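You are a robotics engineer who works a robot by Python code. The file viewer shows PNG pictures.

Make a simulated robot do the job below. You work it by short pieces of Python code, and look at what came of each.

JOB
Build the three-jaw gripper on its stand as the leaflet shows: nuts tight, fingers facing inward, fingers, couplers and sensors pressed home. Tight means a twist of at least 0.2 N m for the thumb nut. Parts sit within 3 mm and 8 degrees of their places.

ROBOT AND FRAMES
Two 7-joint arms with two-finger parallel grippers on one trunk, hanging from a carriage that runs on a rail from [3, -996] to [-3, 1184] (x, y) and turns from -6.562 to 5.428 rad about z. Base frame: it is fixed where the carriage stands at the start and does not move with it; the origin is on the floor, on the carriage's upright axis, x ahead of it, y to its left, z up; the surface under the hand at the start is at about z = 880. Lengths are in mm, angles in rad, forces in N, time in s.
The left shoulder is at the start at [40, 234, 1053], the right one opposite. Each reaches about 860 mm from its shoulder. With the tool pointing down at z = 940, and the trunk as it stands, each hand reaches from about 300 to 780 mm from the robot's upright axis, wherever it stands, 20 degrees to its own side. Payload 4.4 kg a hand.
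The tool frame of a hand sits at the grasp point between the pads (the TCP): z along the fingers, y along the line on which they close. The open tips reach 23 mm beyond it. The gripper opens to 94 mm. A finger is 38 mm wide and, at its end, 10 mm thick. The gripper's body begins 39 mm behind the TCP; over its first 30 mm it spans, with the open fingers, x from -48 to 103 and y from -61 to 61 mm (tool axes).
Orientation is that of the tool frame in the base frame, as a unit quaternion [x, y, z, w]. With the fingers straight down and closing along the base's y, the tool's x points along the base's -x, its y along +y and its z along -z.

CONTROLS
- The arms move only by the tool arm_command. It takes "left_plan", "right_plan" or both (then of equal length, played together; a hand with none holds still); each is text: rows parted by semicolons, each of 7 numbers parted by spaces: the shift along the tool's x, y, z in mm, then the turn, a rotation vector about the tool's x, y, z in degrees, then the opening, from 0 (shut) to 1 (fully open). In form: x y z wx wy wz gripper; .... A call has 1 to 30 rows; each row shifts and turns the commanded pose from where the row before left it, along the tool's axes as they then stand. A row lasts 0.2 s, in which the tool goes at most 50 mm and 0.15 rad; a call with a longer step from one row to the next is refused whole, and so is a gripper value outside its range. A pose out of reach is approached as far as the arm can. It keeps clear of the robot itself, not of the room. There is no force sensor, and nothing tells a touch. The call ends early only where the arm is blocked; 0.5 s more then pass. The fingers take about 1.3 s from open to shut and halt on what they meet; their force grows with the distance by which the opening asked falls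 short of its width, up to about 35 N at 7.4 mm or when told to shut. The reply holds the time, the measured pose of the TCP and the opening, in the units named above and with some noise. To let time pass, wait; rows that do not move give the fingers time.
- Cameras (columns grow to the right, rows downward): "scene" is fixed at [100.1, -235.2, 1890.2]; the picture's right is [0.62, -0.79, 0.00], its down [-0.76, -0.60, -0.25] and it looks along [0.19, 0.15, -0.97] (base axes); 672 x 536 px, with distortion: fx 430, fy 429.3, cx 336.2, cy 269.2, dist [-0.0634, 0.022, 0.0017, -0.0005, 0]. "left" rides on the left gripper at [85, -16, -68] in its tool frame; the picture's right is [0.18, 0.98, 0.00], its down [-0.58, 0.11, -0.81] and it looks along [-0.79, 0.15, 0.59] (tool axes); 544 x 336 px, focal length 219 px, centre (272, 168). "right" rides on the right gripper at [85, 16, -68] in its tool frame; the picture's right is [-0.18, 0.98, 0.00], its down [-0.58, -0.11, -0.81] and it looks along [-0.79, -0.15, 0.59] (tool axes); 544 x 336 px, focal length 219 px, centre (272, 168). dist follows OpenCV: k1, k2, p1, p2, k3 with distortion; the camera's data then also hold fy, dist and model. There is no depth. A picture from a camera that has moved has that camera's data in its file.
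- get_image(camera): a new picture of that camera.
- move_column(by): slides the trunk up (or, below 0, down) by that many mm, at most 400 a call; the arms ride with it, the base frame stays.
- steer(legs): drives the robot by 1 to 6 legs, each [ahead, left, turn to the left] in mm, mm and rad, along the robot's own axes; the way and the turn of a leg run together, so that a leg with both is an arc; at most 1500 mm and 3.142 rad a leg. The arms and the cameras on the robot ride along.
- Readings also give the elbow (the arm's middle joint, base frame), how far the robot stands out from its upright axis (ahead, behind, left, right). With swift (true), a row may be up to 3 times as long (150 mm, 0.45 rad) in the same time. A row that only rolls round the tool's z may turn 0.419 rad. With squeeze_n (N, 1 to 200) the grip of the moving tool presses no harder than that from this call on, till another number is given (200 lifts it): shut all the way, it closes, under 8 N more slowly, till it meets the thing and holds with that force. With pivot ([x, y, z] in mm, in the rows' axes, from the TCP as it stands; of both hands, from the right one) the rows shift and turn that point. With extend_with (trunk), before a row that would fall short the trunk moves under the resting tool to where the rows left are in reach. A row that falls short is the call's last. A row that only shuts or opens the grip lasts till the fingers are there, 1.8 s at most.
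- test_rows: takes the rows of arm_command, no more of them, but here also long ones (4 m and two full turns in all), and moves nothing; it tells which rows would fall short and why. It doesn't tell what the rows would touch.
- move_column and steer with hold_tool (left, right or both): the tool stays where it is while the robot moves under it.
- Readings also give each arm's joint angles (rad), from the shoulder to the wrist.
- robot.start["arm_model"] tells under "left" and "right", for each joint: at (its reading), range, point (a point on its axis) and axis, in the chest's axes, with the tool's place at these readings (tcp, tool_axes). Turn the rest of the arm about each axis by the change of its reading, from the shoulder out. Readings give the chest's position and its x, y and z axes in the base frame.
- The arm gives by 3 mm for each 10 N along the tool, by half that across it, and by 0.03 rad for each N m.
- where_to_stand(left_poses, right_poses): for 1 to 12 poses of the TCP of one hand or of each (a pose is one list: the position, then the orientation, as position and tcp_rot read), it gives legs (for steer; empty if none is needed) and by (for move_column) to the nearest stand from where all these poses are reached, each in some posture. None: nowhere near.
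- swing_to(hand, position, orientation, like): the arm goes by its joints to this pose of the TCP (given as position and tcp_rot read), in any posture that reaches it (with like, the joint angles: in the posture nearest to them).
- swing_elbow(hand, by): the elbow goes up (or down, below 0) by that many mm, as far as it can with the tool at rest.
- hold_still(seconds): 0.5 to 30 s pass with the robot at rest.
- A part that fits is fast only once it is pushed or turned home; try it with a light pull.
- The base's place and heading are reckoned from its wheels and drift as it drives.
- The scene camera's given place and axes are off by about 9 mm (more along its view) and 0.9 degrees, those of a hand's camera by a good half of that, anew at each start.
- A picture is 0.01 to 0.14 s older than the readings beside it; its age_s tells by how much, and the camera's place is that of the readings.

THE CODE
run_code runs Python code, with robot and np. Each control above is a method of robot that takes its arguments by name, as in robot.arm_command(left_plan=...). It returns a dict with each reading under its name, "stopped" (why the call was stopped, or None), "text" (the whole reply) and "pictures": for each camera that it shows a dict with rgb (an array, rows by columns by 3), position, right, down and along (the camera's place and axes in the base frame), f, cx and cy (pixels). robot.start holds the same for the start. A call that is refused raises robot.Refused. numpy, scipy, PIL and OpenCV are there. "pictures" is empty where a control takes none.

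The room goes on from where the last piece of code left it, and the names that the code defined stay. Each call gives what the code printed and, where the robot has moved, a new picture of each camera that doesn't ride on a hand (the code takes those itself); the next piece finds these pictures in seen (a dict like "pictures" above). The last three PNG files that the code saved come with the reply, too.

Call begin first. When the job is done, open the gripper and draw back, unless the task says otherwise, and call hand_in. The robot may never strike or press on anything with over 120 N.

Request:
begin()

```text
The code runs in /workdir/runs/start0.
time: 0.0
left_position: [561.9, -3.3, 1280.1]
left_tcp_rot: [0.0, 1.0, 0.001, 0.001]
left_finger_gap: 94.1
left_joint angles: [2.274, -0.108, -1.812, 0.536, 2.215, -2.011, 0.705]
left_elbow: [326.9, 162.5, 1285.0]
right_position: [436.8, -381.3, 1245.7]
right_tcp_rot: [0.0, 1.0, 0.0, 0.0]
right_finger_gap: 93.9
right_joint angles: [2.581, 0.932, -1.998, 1.515, -1.009, 2.011, -2.56]
right_elbow: [180.8, -516.5, 1255.7]
trunk travel left (down, up): [-190.0, 580.0]
robot x, y, heading: [1.5, -0.1, 0.0]
stands out: [616.0, 94.0, 298.0, 596.0]
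chest position: [0.7, -0.0, 1053.4]
chest axes: [[1.0, 0.0, 0.0], [0.0, 1.0, 0.0], [0.0, 0.0, 1.0]]
at 0 s; pictures: scene
```

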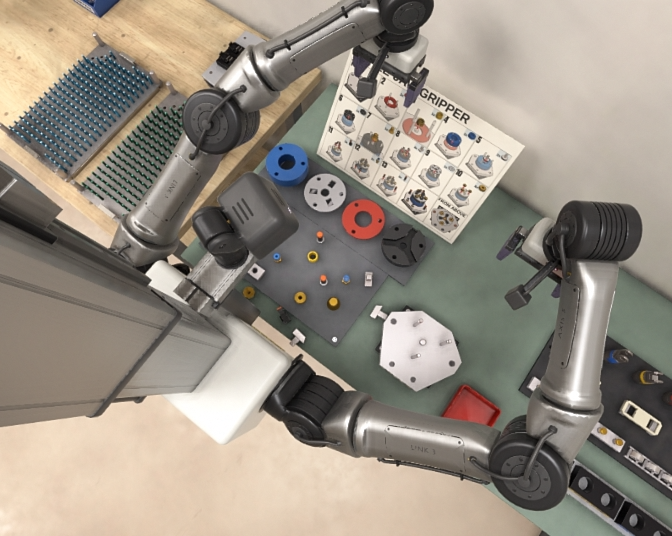

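```python
import json, cv2
from PIL import Image
print({k:(v if k not in('pictures',) else list(v.keys())) for k,v in robot.start.items()})
for c in ['left','right','scene']:
    r=robot.get_image(camera=c)
    p=r['pictures'][c]
    print(c,{k:v for k,v in p.items() if k!='rgb'})
    im=Image.fromarray(p['rgb']); im=im.resize((im.width*2,im.height*2),Image.LANCZOS); im.save(c+'.png')
```

```text
{'stopped': None, 'text': 'time: 0.0\nleft_position: [561.9, -3.3, 1280.1]\nleft_tcp_rot: [0.0, 1.0, 0.001, 0.001]\nleft_finger_gap: 94.1\nleft_joint angles: [2.274, -0.108, -1.812, 0.536, 2.215, -2.011, 0.705]\nleft_elbow: [326.9, 162.5, 1285.0]\nright_position: [436.8, -381.3, 1245.7]\nright_tcp_rot: [0.0, 1.0, 0.0, 0.0]\nright_finger_gap: 93.9\nright_joint angles: [2.581, 0.932, -1.998, 1.515, -1.009, 2.011, -2.56]\nright_elbow: [180.8, -516.5, 1255.7]\ntrunk travel left (down, up): [-190.0, 580.0]\nrobot x, y, heading: [1.5, -0.1, 0.0]\nstands out: [616.0, 94.0, 298.0, 596.0]\nchest position: [0.7, -0.0, 1053.4]\nchest axes: [[1.0, 0.0, 0.0], [0.0, 1.0, 0.0], [0.0, 0.0, 1.0]]', 'time': 0.0, 'left_position': [561.9, -3.3, 1280.1], 'left_tcp_rot': [0.0, 1.0, 0.001, 0.001], 'left_finger_gap': 94.1, 'left_joint angles': [2.274, -0.108, -1.812, 0.536, 2.215, -2.011, 0.705], 'left_elbow': [326.9, 162.5, 1285.0], 'right_position': [436.8, -381.3, 1245.7], 'right_tcp_rot': [0.0, 1.0, 0.0, 0.0], 'right_finger_gap': 93.9, 'right_joint angles': [2.581, 0.932, -1.998, 1.515, -1.009, 2.011, -2.56], 'right_elbow': [180.8, -516.5, 1255.7], 'trunk travel left (down, up)': [-190.0, 580.0], 'robot x, y, heading': [1.5, -0.1, 0.0], 'stands out': [616.0, 94.0, 298.0, 596.0], 'chest position': [0.7, -0.0, 1053.4], 'chest axes': [[1.0, 0.0, 0.0], [0.0, 1.0, 0.0], [0.0, 0.0, 1.0]], 'pictures': ['scene',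 'right', 'left'], 'arm_model': {'left': {'at': [2.27416, -0.10838, -1.8113, 0.53547, 2.2143, -2.00992, 0.70581], 'range': [[-1.15192, 2.96706], [-0.40143, 2.56563], [-2.56563, 2.56563], [0.03491, 2.51327], [-2.86234, 2.86234], [-2.00713, 2.00713], [-3.00197, 3.00197]], 'point': [[40.0, 161.4, 0.0], [40.0, 234.4, 0.0], [125.2, 222.2, 72.3], [326.2, 163.6, 233.0], [408.2, 126.9, 294.3], [560.9, -2.8, 388.6], [560.9, -2.8, 333.6]], 'axis': [[0.0, -1.0, 0.0], [-0.6469, 0.0, 0.7626], [-0.7581, 0.1082, -0.6431], [0.6479, 0.2369, -0.724], [-0.6898, 0.5857, -0.4256], [-0.6473, -0.7622, 0.0001], [-0.0002, 0.0004, 1.0]], 'slides': [False, False, False, False, False, False, False], 'tcp': [560.9, -2.8, 226.6], 'tool_axes': [[-1.0, -0.0017, -0.0002], [-0.0017, 1.0, -0.0004], [0.0002, -0.0004, -1.0]]}, 'right': {'at': [2.58047, 0.93148, -1.9984, 1.51495, -1.00897, 2.00992, -2.55987], 'range': [[-1.15192, 2.96706], [-0.40143, 2.56563], [-2.56563, 2.56563], [0.03491, 2.51327], [-2.86234, 2.86234], [-2.00713, 2.00713], [-3.00197, 3.00197]], 'point': [[40.0, -161.4, 0.0], [40.0, -234.3, 0.0], [75.7, -324.5, 56.8], [182.0, -517.9, 201.6], [269.4, -492.1, 261.0], [436.8, -382.0, 355.1], [436.8, -382.0, 300.1]], 'axis': [[0.0, -1.0, 0.0], [0.8467, 0.0, -0.5321], [0.3175, -0.8025, 0.5052], [-0.5934, 0.2474, 0.7659], [0.7562, 0.4973, 0.4252], [-0.5495, 0.8355, -0.0001], [0.0001, -0.0001, -1.0]], 'slides': [False, False, False, False, False, False, False], 'tcp': [436.8, -382.0, 193.1], 'tool_axes': [[-1.0, 0.0, -0.0001], [0.0, 1.0, -0.0001], [0.0001, -0.0001, -1.0]]}}}
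left {'position': array([ 475.7,  -17.3, 1347.9]), 'right': array([-1.844e-01,  9.829e-01,  1.000e-04]), 'down': array([0.5815, 0.109 , 0.8062]), 'along': array([ 0.7924,  0.1486, -0.5917]), 'f': 219.2, 'cx': 272.0, 'cy': 168.0, 'age_s': 0.034}
right {'position': array([ 352.3, -365.8, 1316.4]), 'right': array([ 1.842e-01,  9.829e-01, -1.000e-04]), 'down': array([ 0.5805, -0.1086,  0.807 ]), 'along': array([ 0.7931, -0.1487, -0.5906]), 'f': 219.2, 'cx': 272.0, 'cy': 168.0, 'age_s': 0.039}
scene {'position': array([ 100.1, -235.2, 1890.2]), 'right': array([ 0.6156, -0.7881,  0.    ]), 'down': array([-0.7638, -0.5966, -0.2464]), 'along': array([ 0.1942,  0.1517, -0.9692]), 'f': 430.0, 'cx': 336.2, 'cy': 269.2, 'fy': 429.3, 'dist': array([-0.0634,  0.022 ,  0.0017, -0.0005,  0.    ]), 'model': 'radial', 'age_s': 0.043}
at 0 s; pictures: left.png, right.png, scene.png
```

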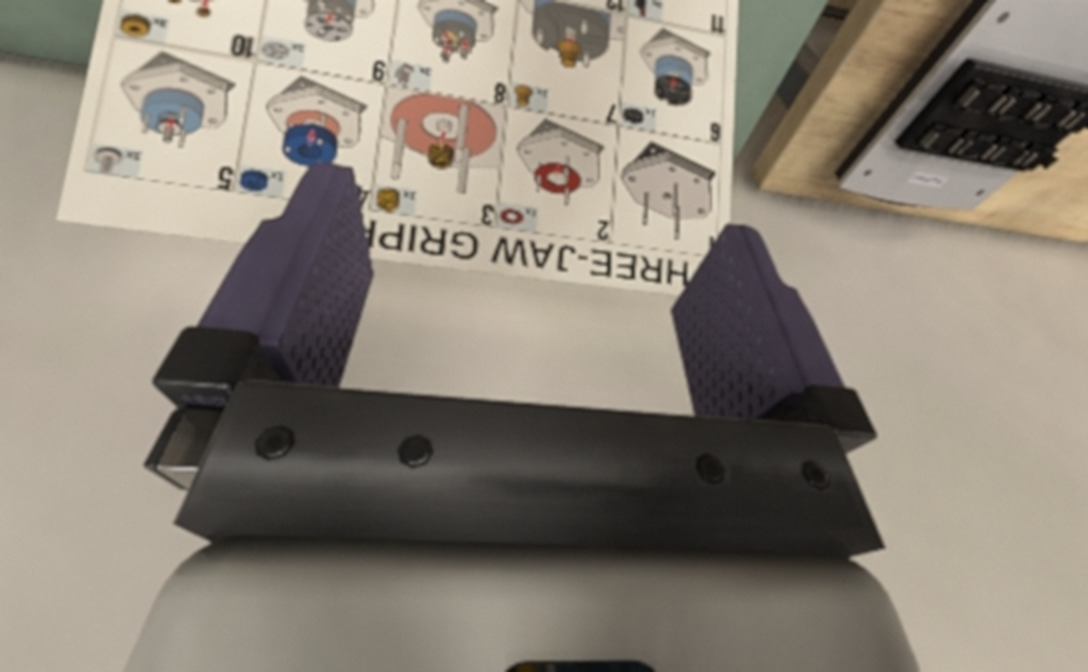

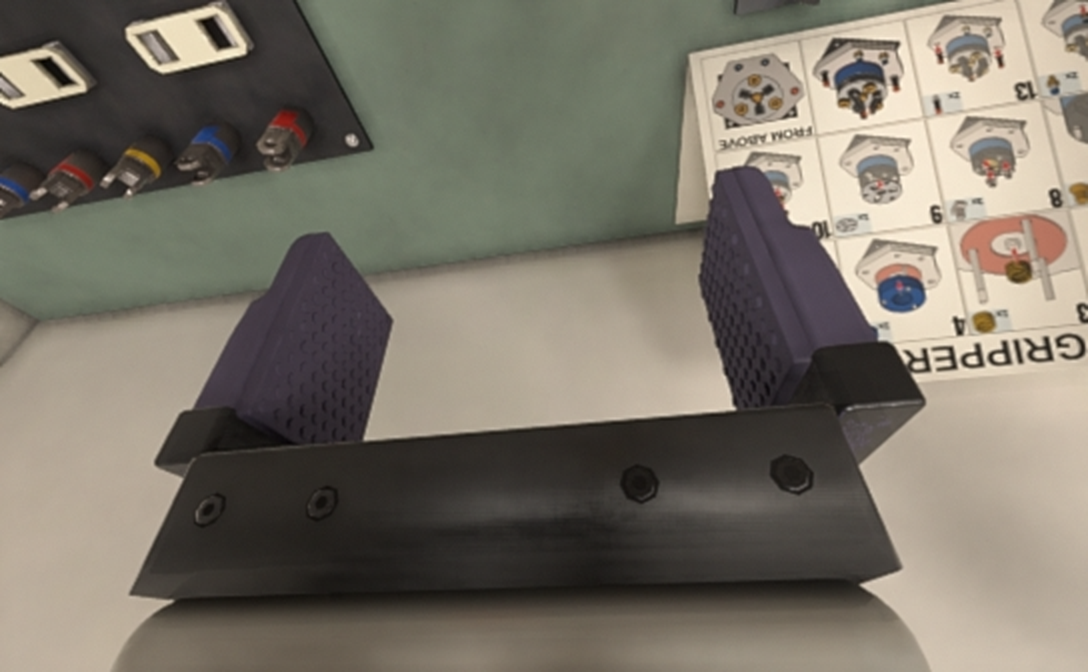

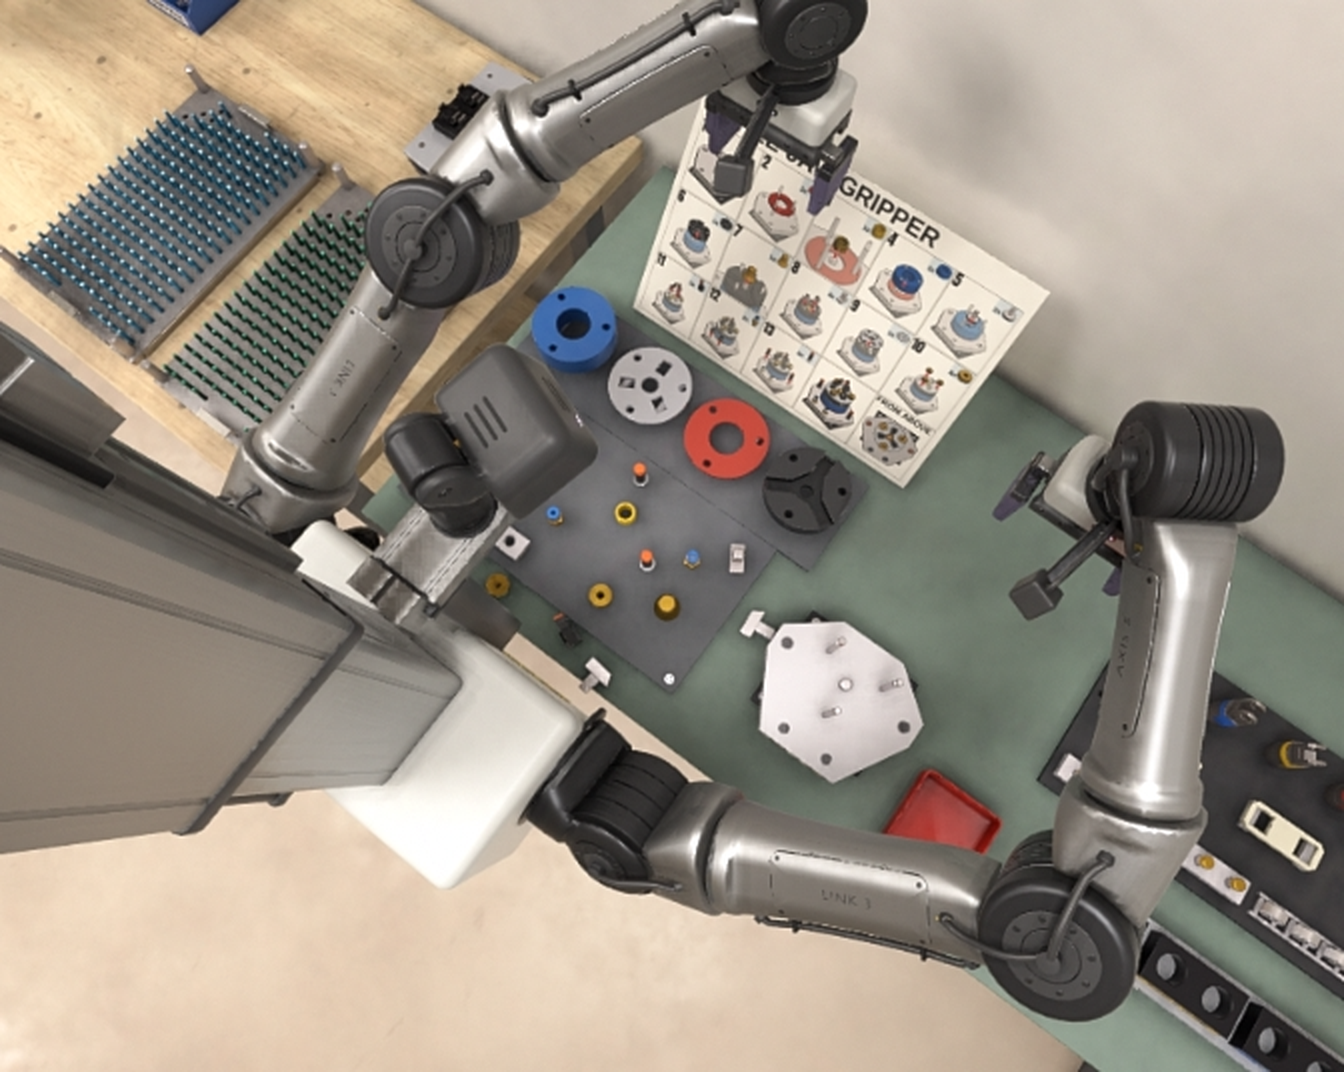

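```python
import time
from scipy.spatial.transform import Rotation as Rot
np.set_printoptions(precision=2,suppress=True,linewidth=150)
def ray(p,u,v):
    if 'dist' in p and p['dist'] is not None:
        K=np.array([[p['f'],0,p['cx']],[0,p.get('fy',p['f']),p['cy']],[0,0,1.]])
        x,y=cv2.undistortPoints(np.array([[[u,v]]],float),K,np.array(p['dist']))[0,0]
    else:
        x=(u-p['cx'])/p['f']; y=(v-p['cy'])/p['f']
    d=x*np.array(p['right'])+y*np.array(p['down'])+np.array(p['along'])
    return np.array(p['position'],float),d/np.linalg.norm(d)
def onz(p,u,v,z):
    o,d=ray(p,u,v); return o+d*(z-o[2])/d[2]
def proj(p,X):
    X=np.atleast_2d(np.array(X,float))-np.array(p['position'])
    c=np.stack([X@p['right'],X@p['down'],X@p['along']],1)
    x=c[:,0]/c[:,2]; y=c[:,1]/c[:,2]
    if p.get('dist') is not None:
        k1,k2,p1,p2,k3=p['dist']; r2=x*x+y*y; k=1+k1*r2+k2*r2*r2+k3*r2**3
        x,y=x*k+2*p1*x*y+p2*(r2+2*x*x), y*k+p1*(r2+2*y*y)+2*p2*x*y
    return np.stack([p['f']*x+p['cx'],p.get('fy',p['f'])*y+p['cy']],1)
S0=robot.get_image(camera='scene')['pictures']['scene']
for n,(u,v) in dict(blue=(287,163),grey=(325,192),red=(363,219),black=(404,245),stand=(422,342),lf_bl=(318,153),lf_br=(452,243),lf_tr=(524,146),tray=(472,407),nut=(333,303),matc=(337,347),t1=(378,312),t2=(298,337),fing=(284,314),nut2=(249,292)).items():
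    print(n,onz(S0,u,v,880))
im=Image.fromarray(S0['rgb']).crop((220,120,520,420)).resize((1200,1200),Image.LANCZOS); im.save('a.png')
im=Image.fromarray(S0['rgb']).crop((305,30,535,260)).resize((1380,1380),Image.LANCZOS).rotate(35); im.save('b.png')
```

```text
blue [448.9  199.63 880.  ]
grey [445.18  70.53 880.  ]
red [446.14 -50.   880.  ]
black [ 454.01 -170.81  880.  ]
stand [ 287.52 -342.79  880.  ]
lf_bl [521.18 154.14 880.  ]
lf_br [ 531.94 -261.68  880.  ]
lf_tr [ 878.76 -262.47  880.  ]
tray [ 237.98 -517.96  880.  ]
nut [ 232.41 -122.19  880.  ]
matc [ 156.67 -193.38  880.  ]
t1 [ 280.95 -219.46  880.  ]
t2 [ 118.82 -107.47  880.  ]
fing [140.34 -47.19 880.  ]
nut2 [129.38  52.92 880.  ]
at 0 s; pictures: a.png, b.png
```

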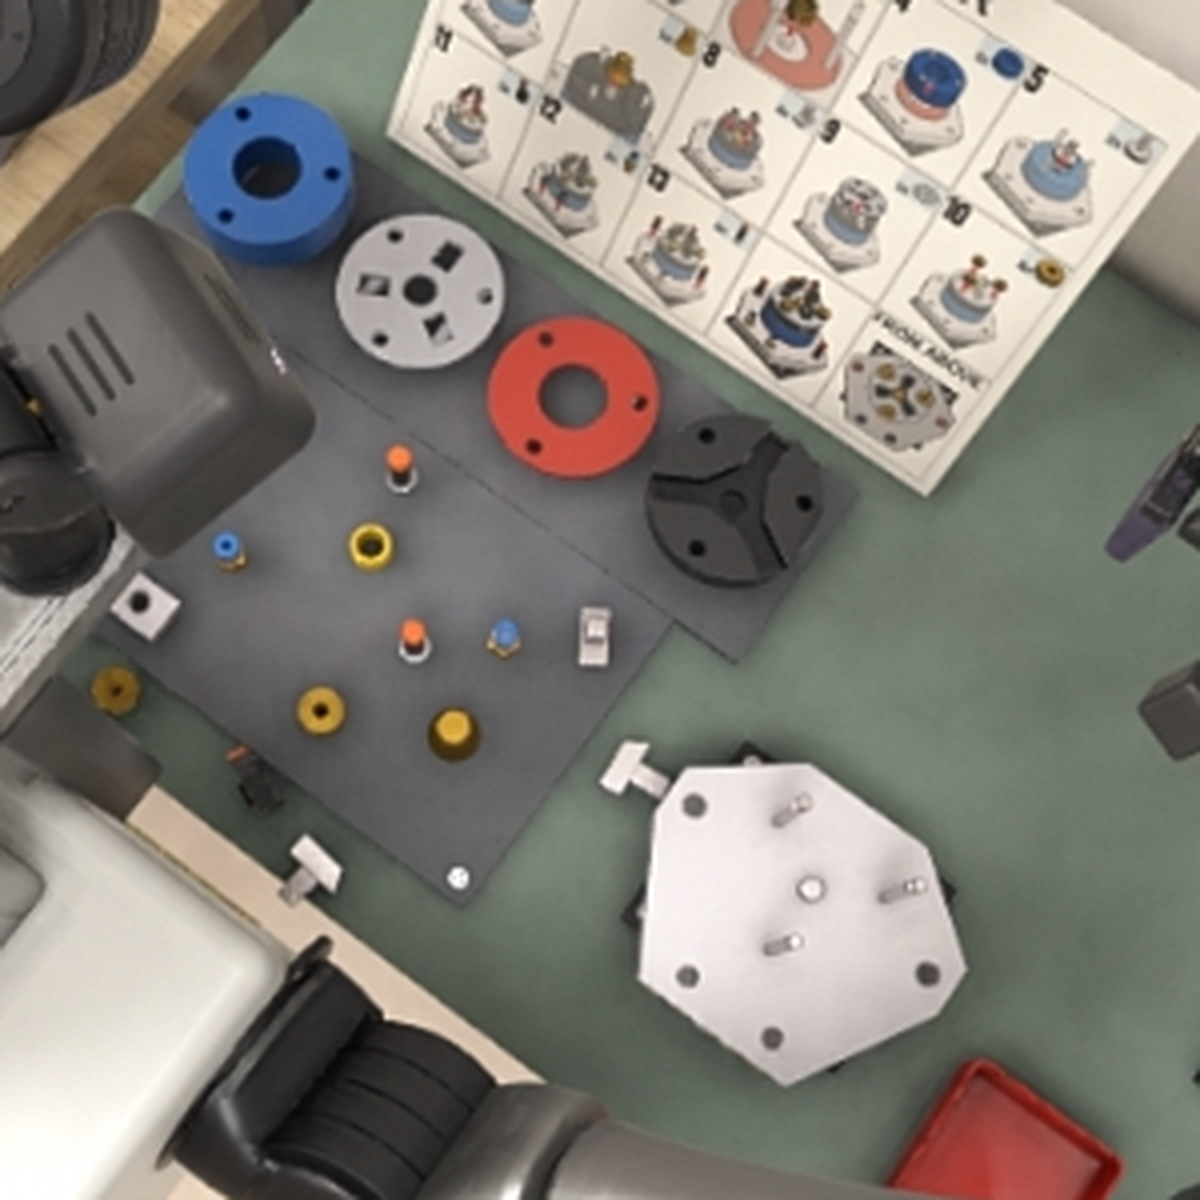

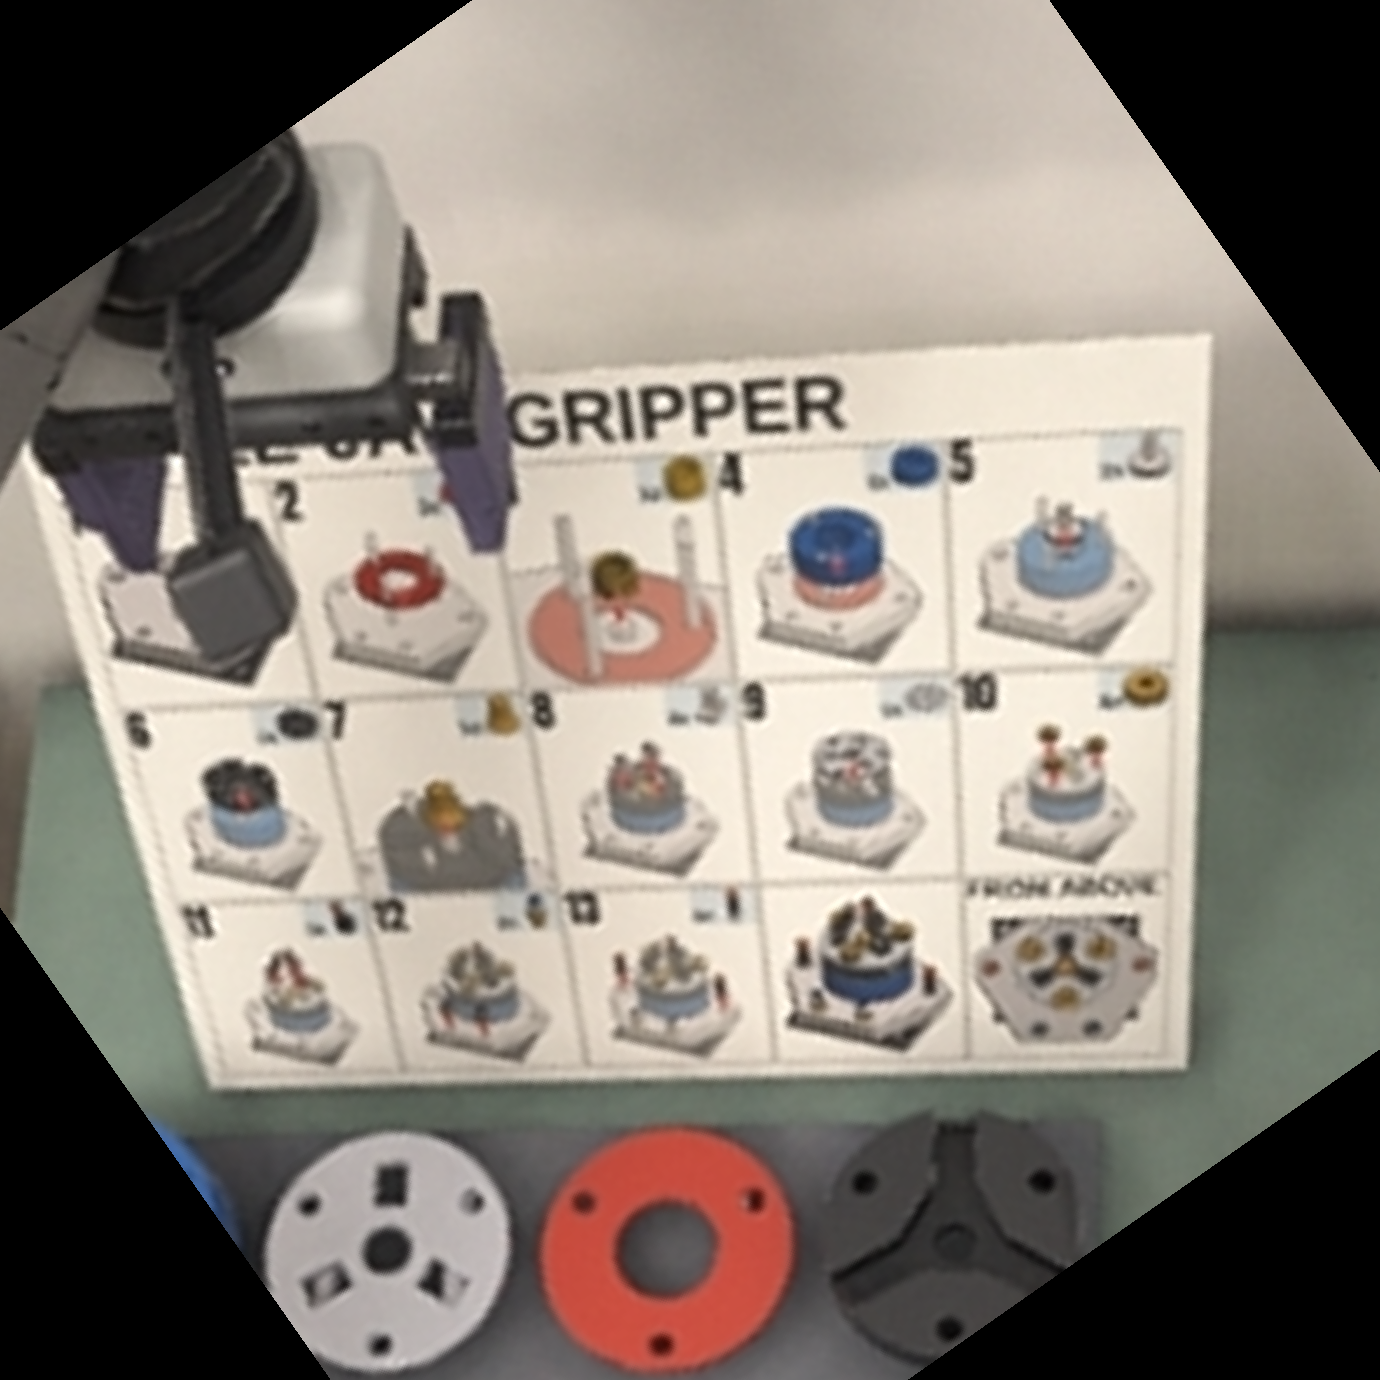

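```python
ST=dict(robot.start)
GRIP={'left':1.0,'right':1.0}
def upd(r):
    for k,v in r.items():
        if k not in('pictures',): ST[k]=v
    return r
def pose(h):
    return np.array(ST[h+'_position'],float), Rot.from_quat(ST[h+'_tcp_rot']).as_matrix()
RD=np.array([[-1,0,0],[0,1,0],[0,0,-1.]])
def Rz(d): return Rot.from_euler('z',d,degrees=True).as_matrix()
def Ry(d): return Rot.from_euler('y',d,degrees=True).as_matrix()
def Rx(d): return Rot.from_euler('x',d,degrees=True).as_matrix()
def ori(yaw=0,pitch=0,roll=0):
    # yaw about base z; pitch>0 tips the fingers forward (away from the camera side)
    return Rz(yaw)@Ry(-pitch)@Rx(roll)@RD
def mkrows(p0,R0,p1,R1,g,step=40,astep=0.13,nmin=1):
    rv=Rot.from_matrix(R0.T@R1).as_rotvec()
    n=int(max(nmin,np.ceil(np.linalg.norm(p1-p0)/step),np.ceil(np.linalg.norm(rv)/astep)))
    rows=[];R=R0.copy()
    for i in range(n):
        d=R.T@((p1-p0)/n); rows.append(list(d)+list(np.degrees(rv/n))+[g])
        R=R@Rot.from_rotvec(rv/n).as_matrix()
    return rows
def txt(rows): return '; '.join(' '.join('%.4f'%x for x in r) for r in rows)
def send(h,rows,**kw):
    for i in range(0,len(rows),30):
        r=upd(robot.arm_command(**{h+'_plan':txt(rows[i:i+30])},**kw))
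        if r['stopped']: print('STOPPED',r['stopped']); break
    return r
def goto(h,p,R=None,g=None,step=40,astep=0.13,**kw):
    p0,R0=pose(h)
    if R is None: R=R0
    if g is not None: GRIP[h]=g
    return send(h,mkrows(p0,R0,np.array(p,float),R,GRIP[h],step,astep),**kw)
def test(h,p,R):
    p0,R0=pose(h)
    return robot.test_rows(**{h+'_plan':txt(mkrows(p0,R0,np.array(p,float),R,GRIP[h],45,0.14)[:30])})['text']
def pic(c):
    r=upd(robot.get_image(camera=c)); p=r['pictures'][c]
    if c!='scene': p['tcp'],p['R']=pose(c)
    return p
def show(p,name,s=2,flip=True,crop=None):
    im=Image.fromarray(p['rgb'])
    if crop: im=im.crop(crop)
    im=im.resize((int(im.width*s),int(im.height*s)),Image.LANCZOS)
    if flip: im=im.rotate(180)
    im.save(name)
def st(h):
    p,R=pose(h); print(h,p,'z',R[:,2].round(3),'y',R[:,1].round(3),'gap',ST[h+'_finger_gap'],'q',ST[h+'_joint angles'],'el',ST[h+'_elbow'])
print(test('left',[480,0,1200],ori(0,25)))
print(test('right',[480,-200,1150],ori(0,25)))
```

```text
every row is in reach
every row is in reach
at 0 s; pictures: scene
```

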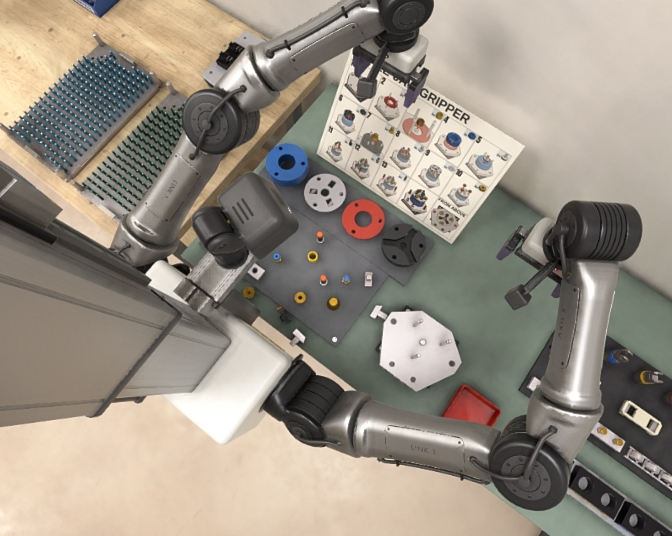

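```python
r=goto('left',[520,0,1170],ori(0,25)); st('left')
L1=pic('left'); show(L1,'a.png',2.5)
r=goto('left',[520,-80,1130],ori(0,25)); st('left')
L2=pic('left'); show(L2,'b.png',2.5)
```

```text
left [ 520.4    1.1 1170.3] z [ 0.42 -0.   -0.91] y [-0.  1. -0.] gap 94.1 q [2.361, 0.243, -1.871, 1.567, 1.92, -1.368, 1.239] el [307.5, 295.7, 1311.2]
left [ 518.5  -80.6 1129. ] z [ 0.42 -0.   -0.91] y [-0.  1. -0.] gap 94.1 q [2.306, 0.045, -1.885, 1.464, 1.911, -1.318, 1.332] el [324.3, 219.8, 1296.4]
at 3 s; pictures: scene, a.png, b.png
```

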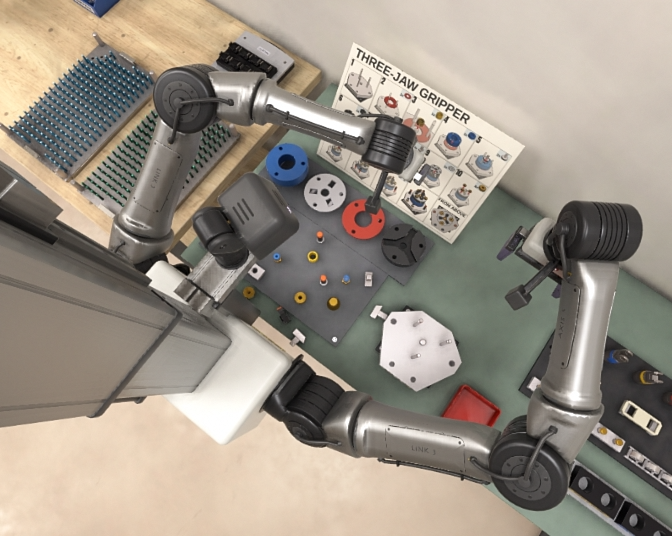

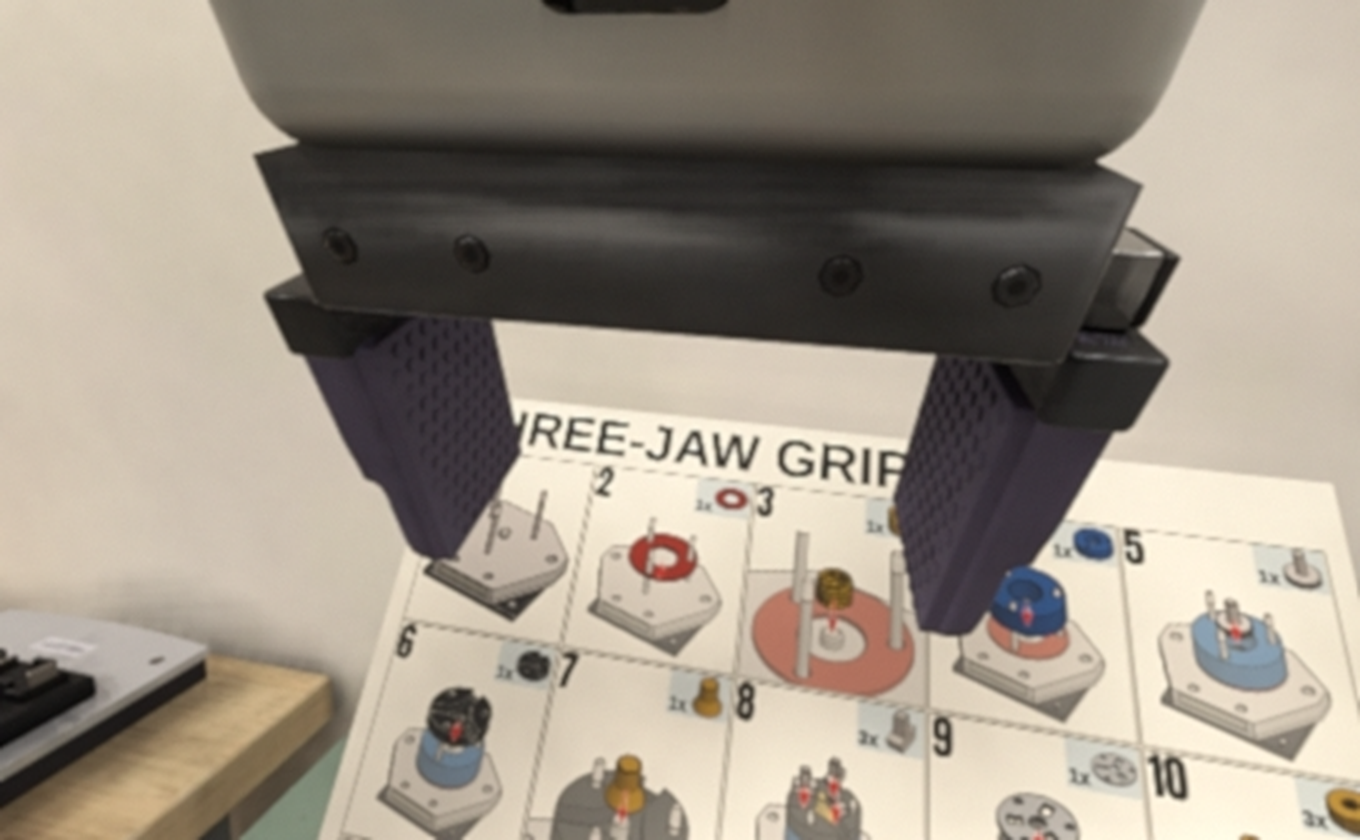

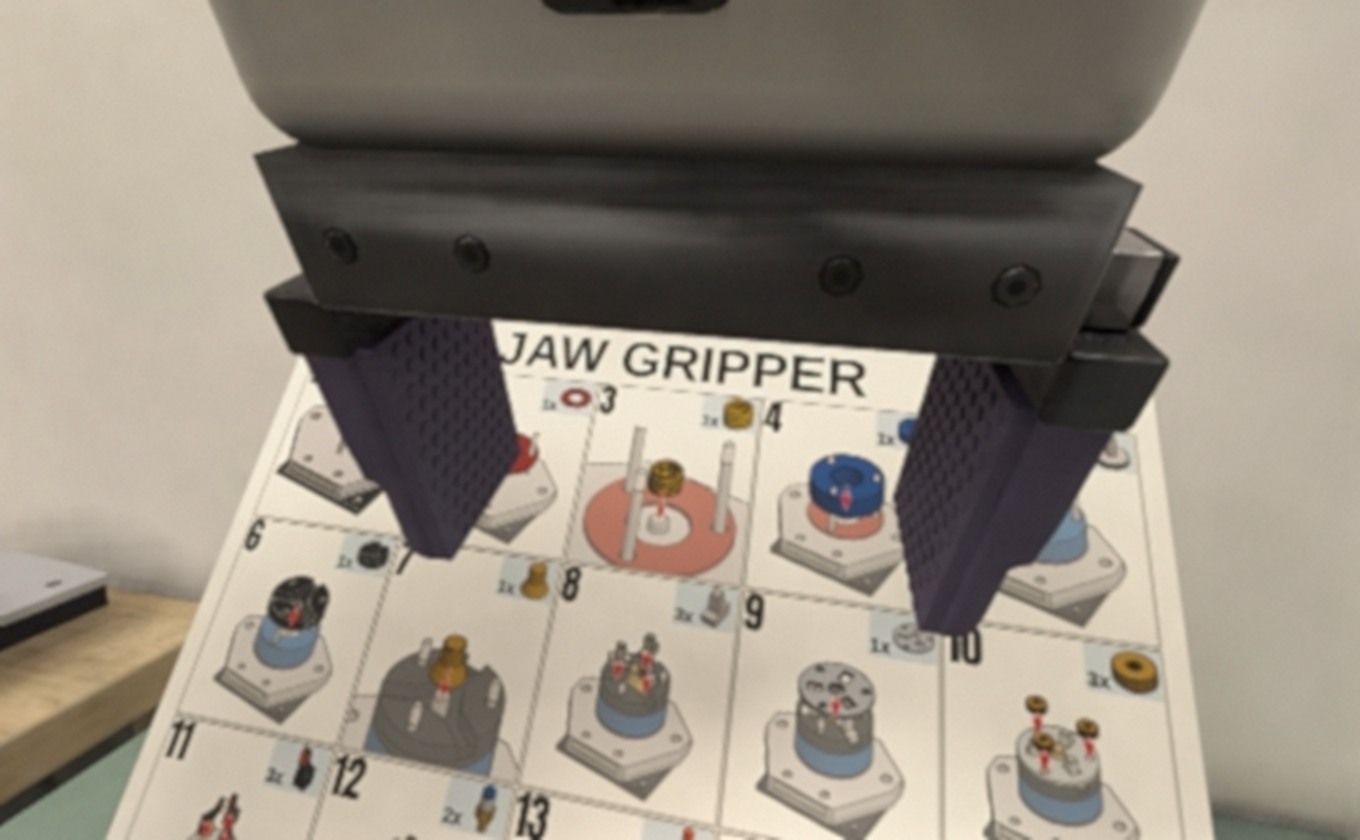

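```python
def unf(x,y,s,crop=(0,0,544,336)):
    # point in flipped, scaled (and cropped) view -> raw pixel
    return crop[2]-x/s-0.5, crop[3]-y/s-0.5
def tri(rays):
    A=np.zeros((3,3));b=np.zeros(3)
    for o,d in rays:
        M=np.eye(3)-np.outer(d,d);A+=M;b+=M@o
    X=np.linalg.solve(A,b)
    return X,[float(np.linalg.norm(np.cross(X-o,d))) for o,d in rays]
for a,b in [((925,710),(745,590)),((735,680),(560,568)),((1143,745),(942,628)),((395,622),(243,515)),((757,487),(598,385))]:
    print(tri([ray(L1,*unf(*a,2.5)),ray(L2,*unf(*b,2.5))]))
```

```text
(array([ 633.38,  -96.97, 1037.65]), [0.35531823637184534, 0.35531823637194876])
(array([ 626.88,  -15.65, 1038.73]), [1.4030106421372914, 1.4030106421374413])
(array([ 630.79, -178.1 , 1038.83]), [2.964015235912254, 2.9640152359125755])
(array([ 623.54,  144.95, 1040.18]), [0.04502803965392594, 0.04502803965400873])
(array([ 666.78,  -15.83, 1115.26]), [0.7328008839139191, 0.7328008839139769])
at 3 s; pictures: none, as the robot has not moved
```

```python
r=goto('left',[500,100,1220],ori(0,20)); r=goto('left',[480,380,1230],ori(0,10)); st('left')
LP=np.array([627,-16,1039.]); LU=np.array([0.48,0,0.877]); LN=np.array([-0.877,0,0.48])
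def lfp(y,s,d): 
    p=LP+LU*s+LN*d; p[1]=y; return p
for y in(-220,-50,100):
    for s in (90,0,-70):
        print(y,s,lfp(y,s,60),test('right',lfp(y,s,60),ori(0,50)))
```

```text
left [ 479.6  377.8 1232.7] z [ 0.17  0.   -0.98] y [-0.  1.  0.] gap 94.1 q [2.499, 0.93, -1.934, 1.51, 1.99, -1.855, 0.56] el [195.8, 518.4, 1244.4]
-220 90 [ 617.58 -220.   1146.73] every row is in reach
-220 0 [ 574.38 -220.   1067.8 ] every row is in reach
-220 -70 [ 540.78 -220.   1006.41] every row is in reach
-50 90 [ 617.58  -50.   1146.73] every row is in reach
-50 0 [ 574.38  -50.   1067.8 ] every row is in reach
-50 -70 [ 540.78  -50.   1006.41] every row is in reach
100 90 [ 617.58  100.   1146.73] every row is in reach
100 0 [ 574.38  100.   1067.8 ] every row is in reach
100 -70 [ 540.78  100.   1006.41] every row is in reach
at 6 s; pictures: scene
```

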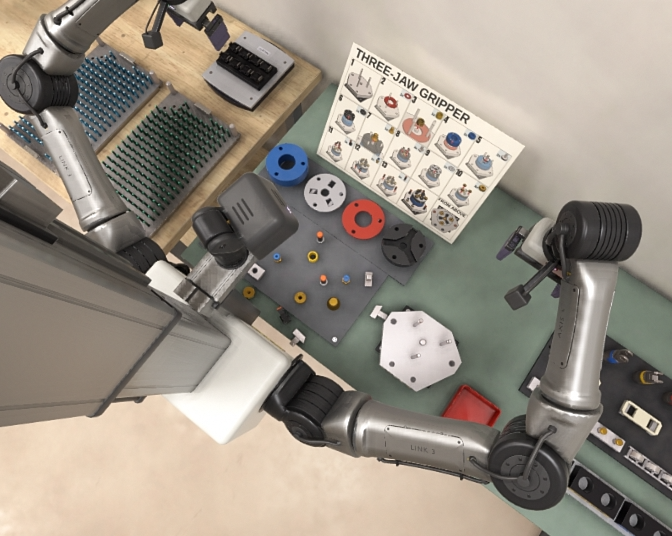

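```python
def rect(p,org,ex,ey,w,h,sc):
    xs=(np.arange(int(w*sc))+.5)/sc-w/2; ys=(np.arange(int(h*sc))+.5)/sc-h/2
    X=np.array(org,float)[None,None]+xs[None,:,None]*np.array(ex)+ys[:,None,None]*np.array(ey)
    uv=proj(p,X.reshape(-1,3)).reshape(len(ys),len(xs),2).astype(np.float32)
    return cv2.remap(p['rgb'],uv[...,0],uv[...,1],cv2.INTER_LANCZOS4)
def lrect(p,y,s,w=100,h=100,sc=7): return rect(p,lfp(y,s,0),[0,-1,0],-LU,w,h,sc)
goto('right',[520,-260,1200],ori(0,30)); 
LF={}
for j,y in enumerate([-219,-138,-57,24,105]):
    goto('right',lfp(y+5,90,52),ori(0,52)); LF[(0,4-j)]=pic('right')
st('right')
ys=[105,24,-57,-138,-219]
ims=[lrect(LF[(0,j)],ys[j],43) for j in range(5)]
Image.fromarray(np.hstack(ims[:2])).save('a.png');Image.fromarray(np.hstack(ims[2:])).save('b.png'); show(LF[(0,2)],'c.png',2)
```

```text
right [ 628.5  110.5 1140.5] z [ 0.79  0.   -0.62] y [-0.  1.  0.] gap 93.9 q [2.171, -0.063, -1.894, 1.253, -1.784, 1.196, -1.738] el [351.3, -181.3, 1256.0]
at 13 s; pictures: scene, a.png, c.png
```

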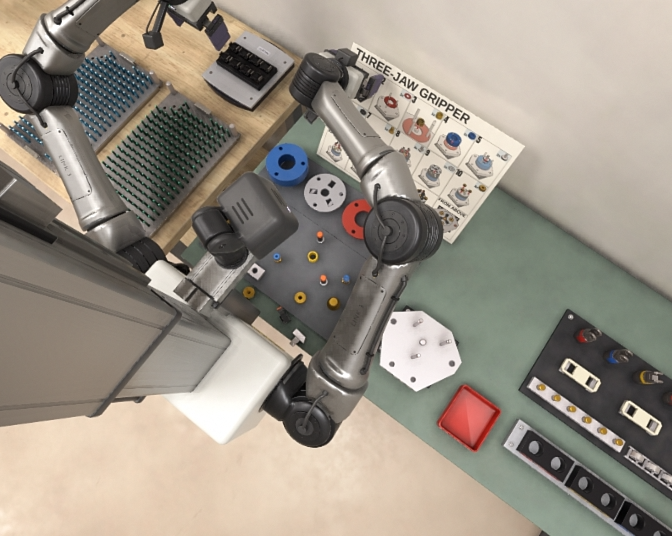

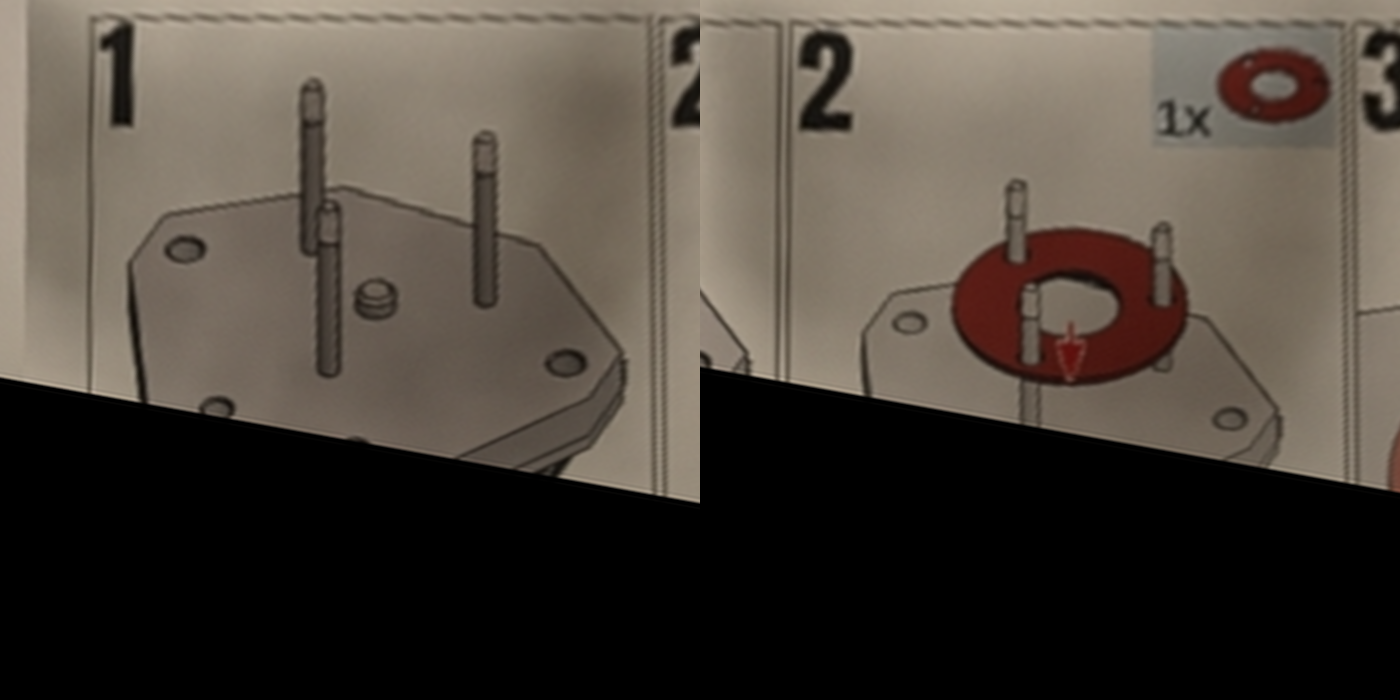

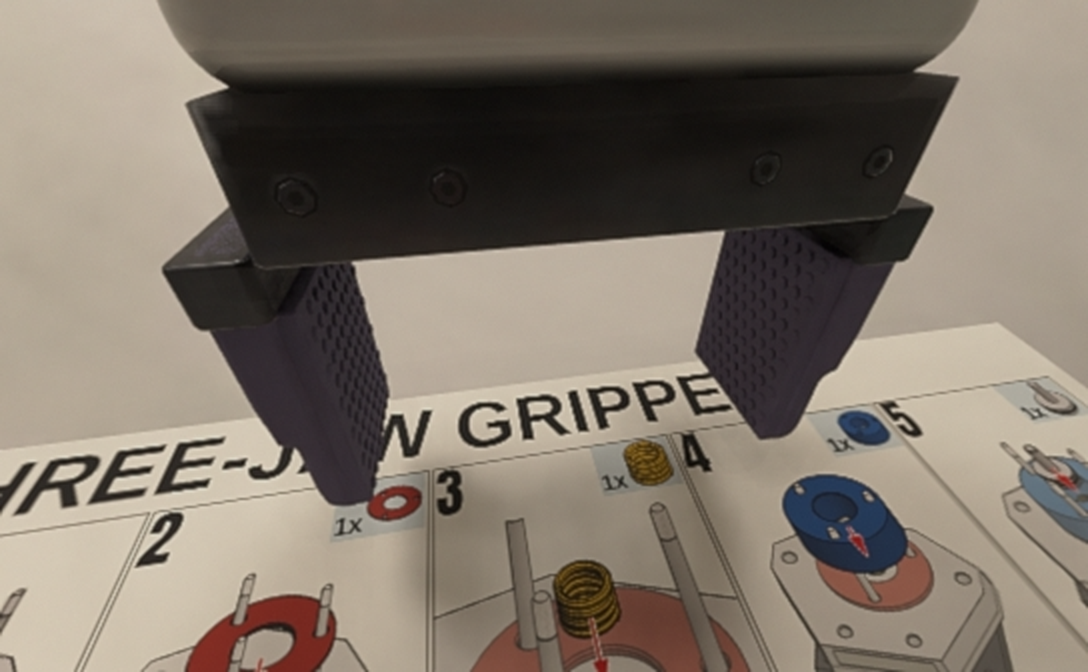

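```python
for j in range(5):
    goto('right',lfp(ys[j]+5,50,52),ori(0,52)); LF[(0,j)]=pic('right')
for j in range(4,-1,-1):
    goto('right',lfp(ys[j]+5,-36,52),ori(0,50)); LF[(1,j)]=pic('right')
st('right')
def enh(a):
    a=a.astype(float); w=np.percentile(a.reshape(-1,3),90,axis=0); return (np.clip(a/w,0,1)**0.8*255).astype(np.uint8)
ims=[enh(lrect(LF[(0,j)],ys[j],43,88,90)) for j in range(5)]+[enh(lrect(LF[(1,j)],ys[j],-43,88,90)) for j in range(5)]
Image.fromarray(np.vstack([np.hstack(ims[1:3]),np.hstack(ims[3:5])])).save('a.png')
Image.fromarray(np.vstack([np.hstack(ims[5:7]),np.hstack(ims[7:9])])).save('b.png')
Image.fromarray(np.hstack([ims[0],ims[9]])).save('c.png')
```

```text
right [ 564.2  109.9 1031.3] z [ 0.77  0.   -0.64] y [-0.  1. -0.] gap 93.9 q [2.084, -0.023, -1.927, 1.6, -1.963, 1.255, -1.393] el [369.9, -196.7, 1228.0]
at 24 s; pictures: scene, a.png, b.png, c.png
```

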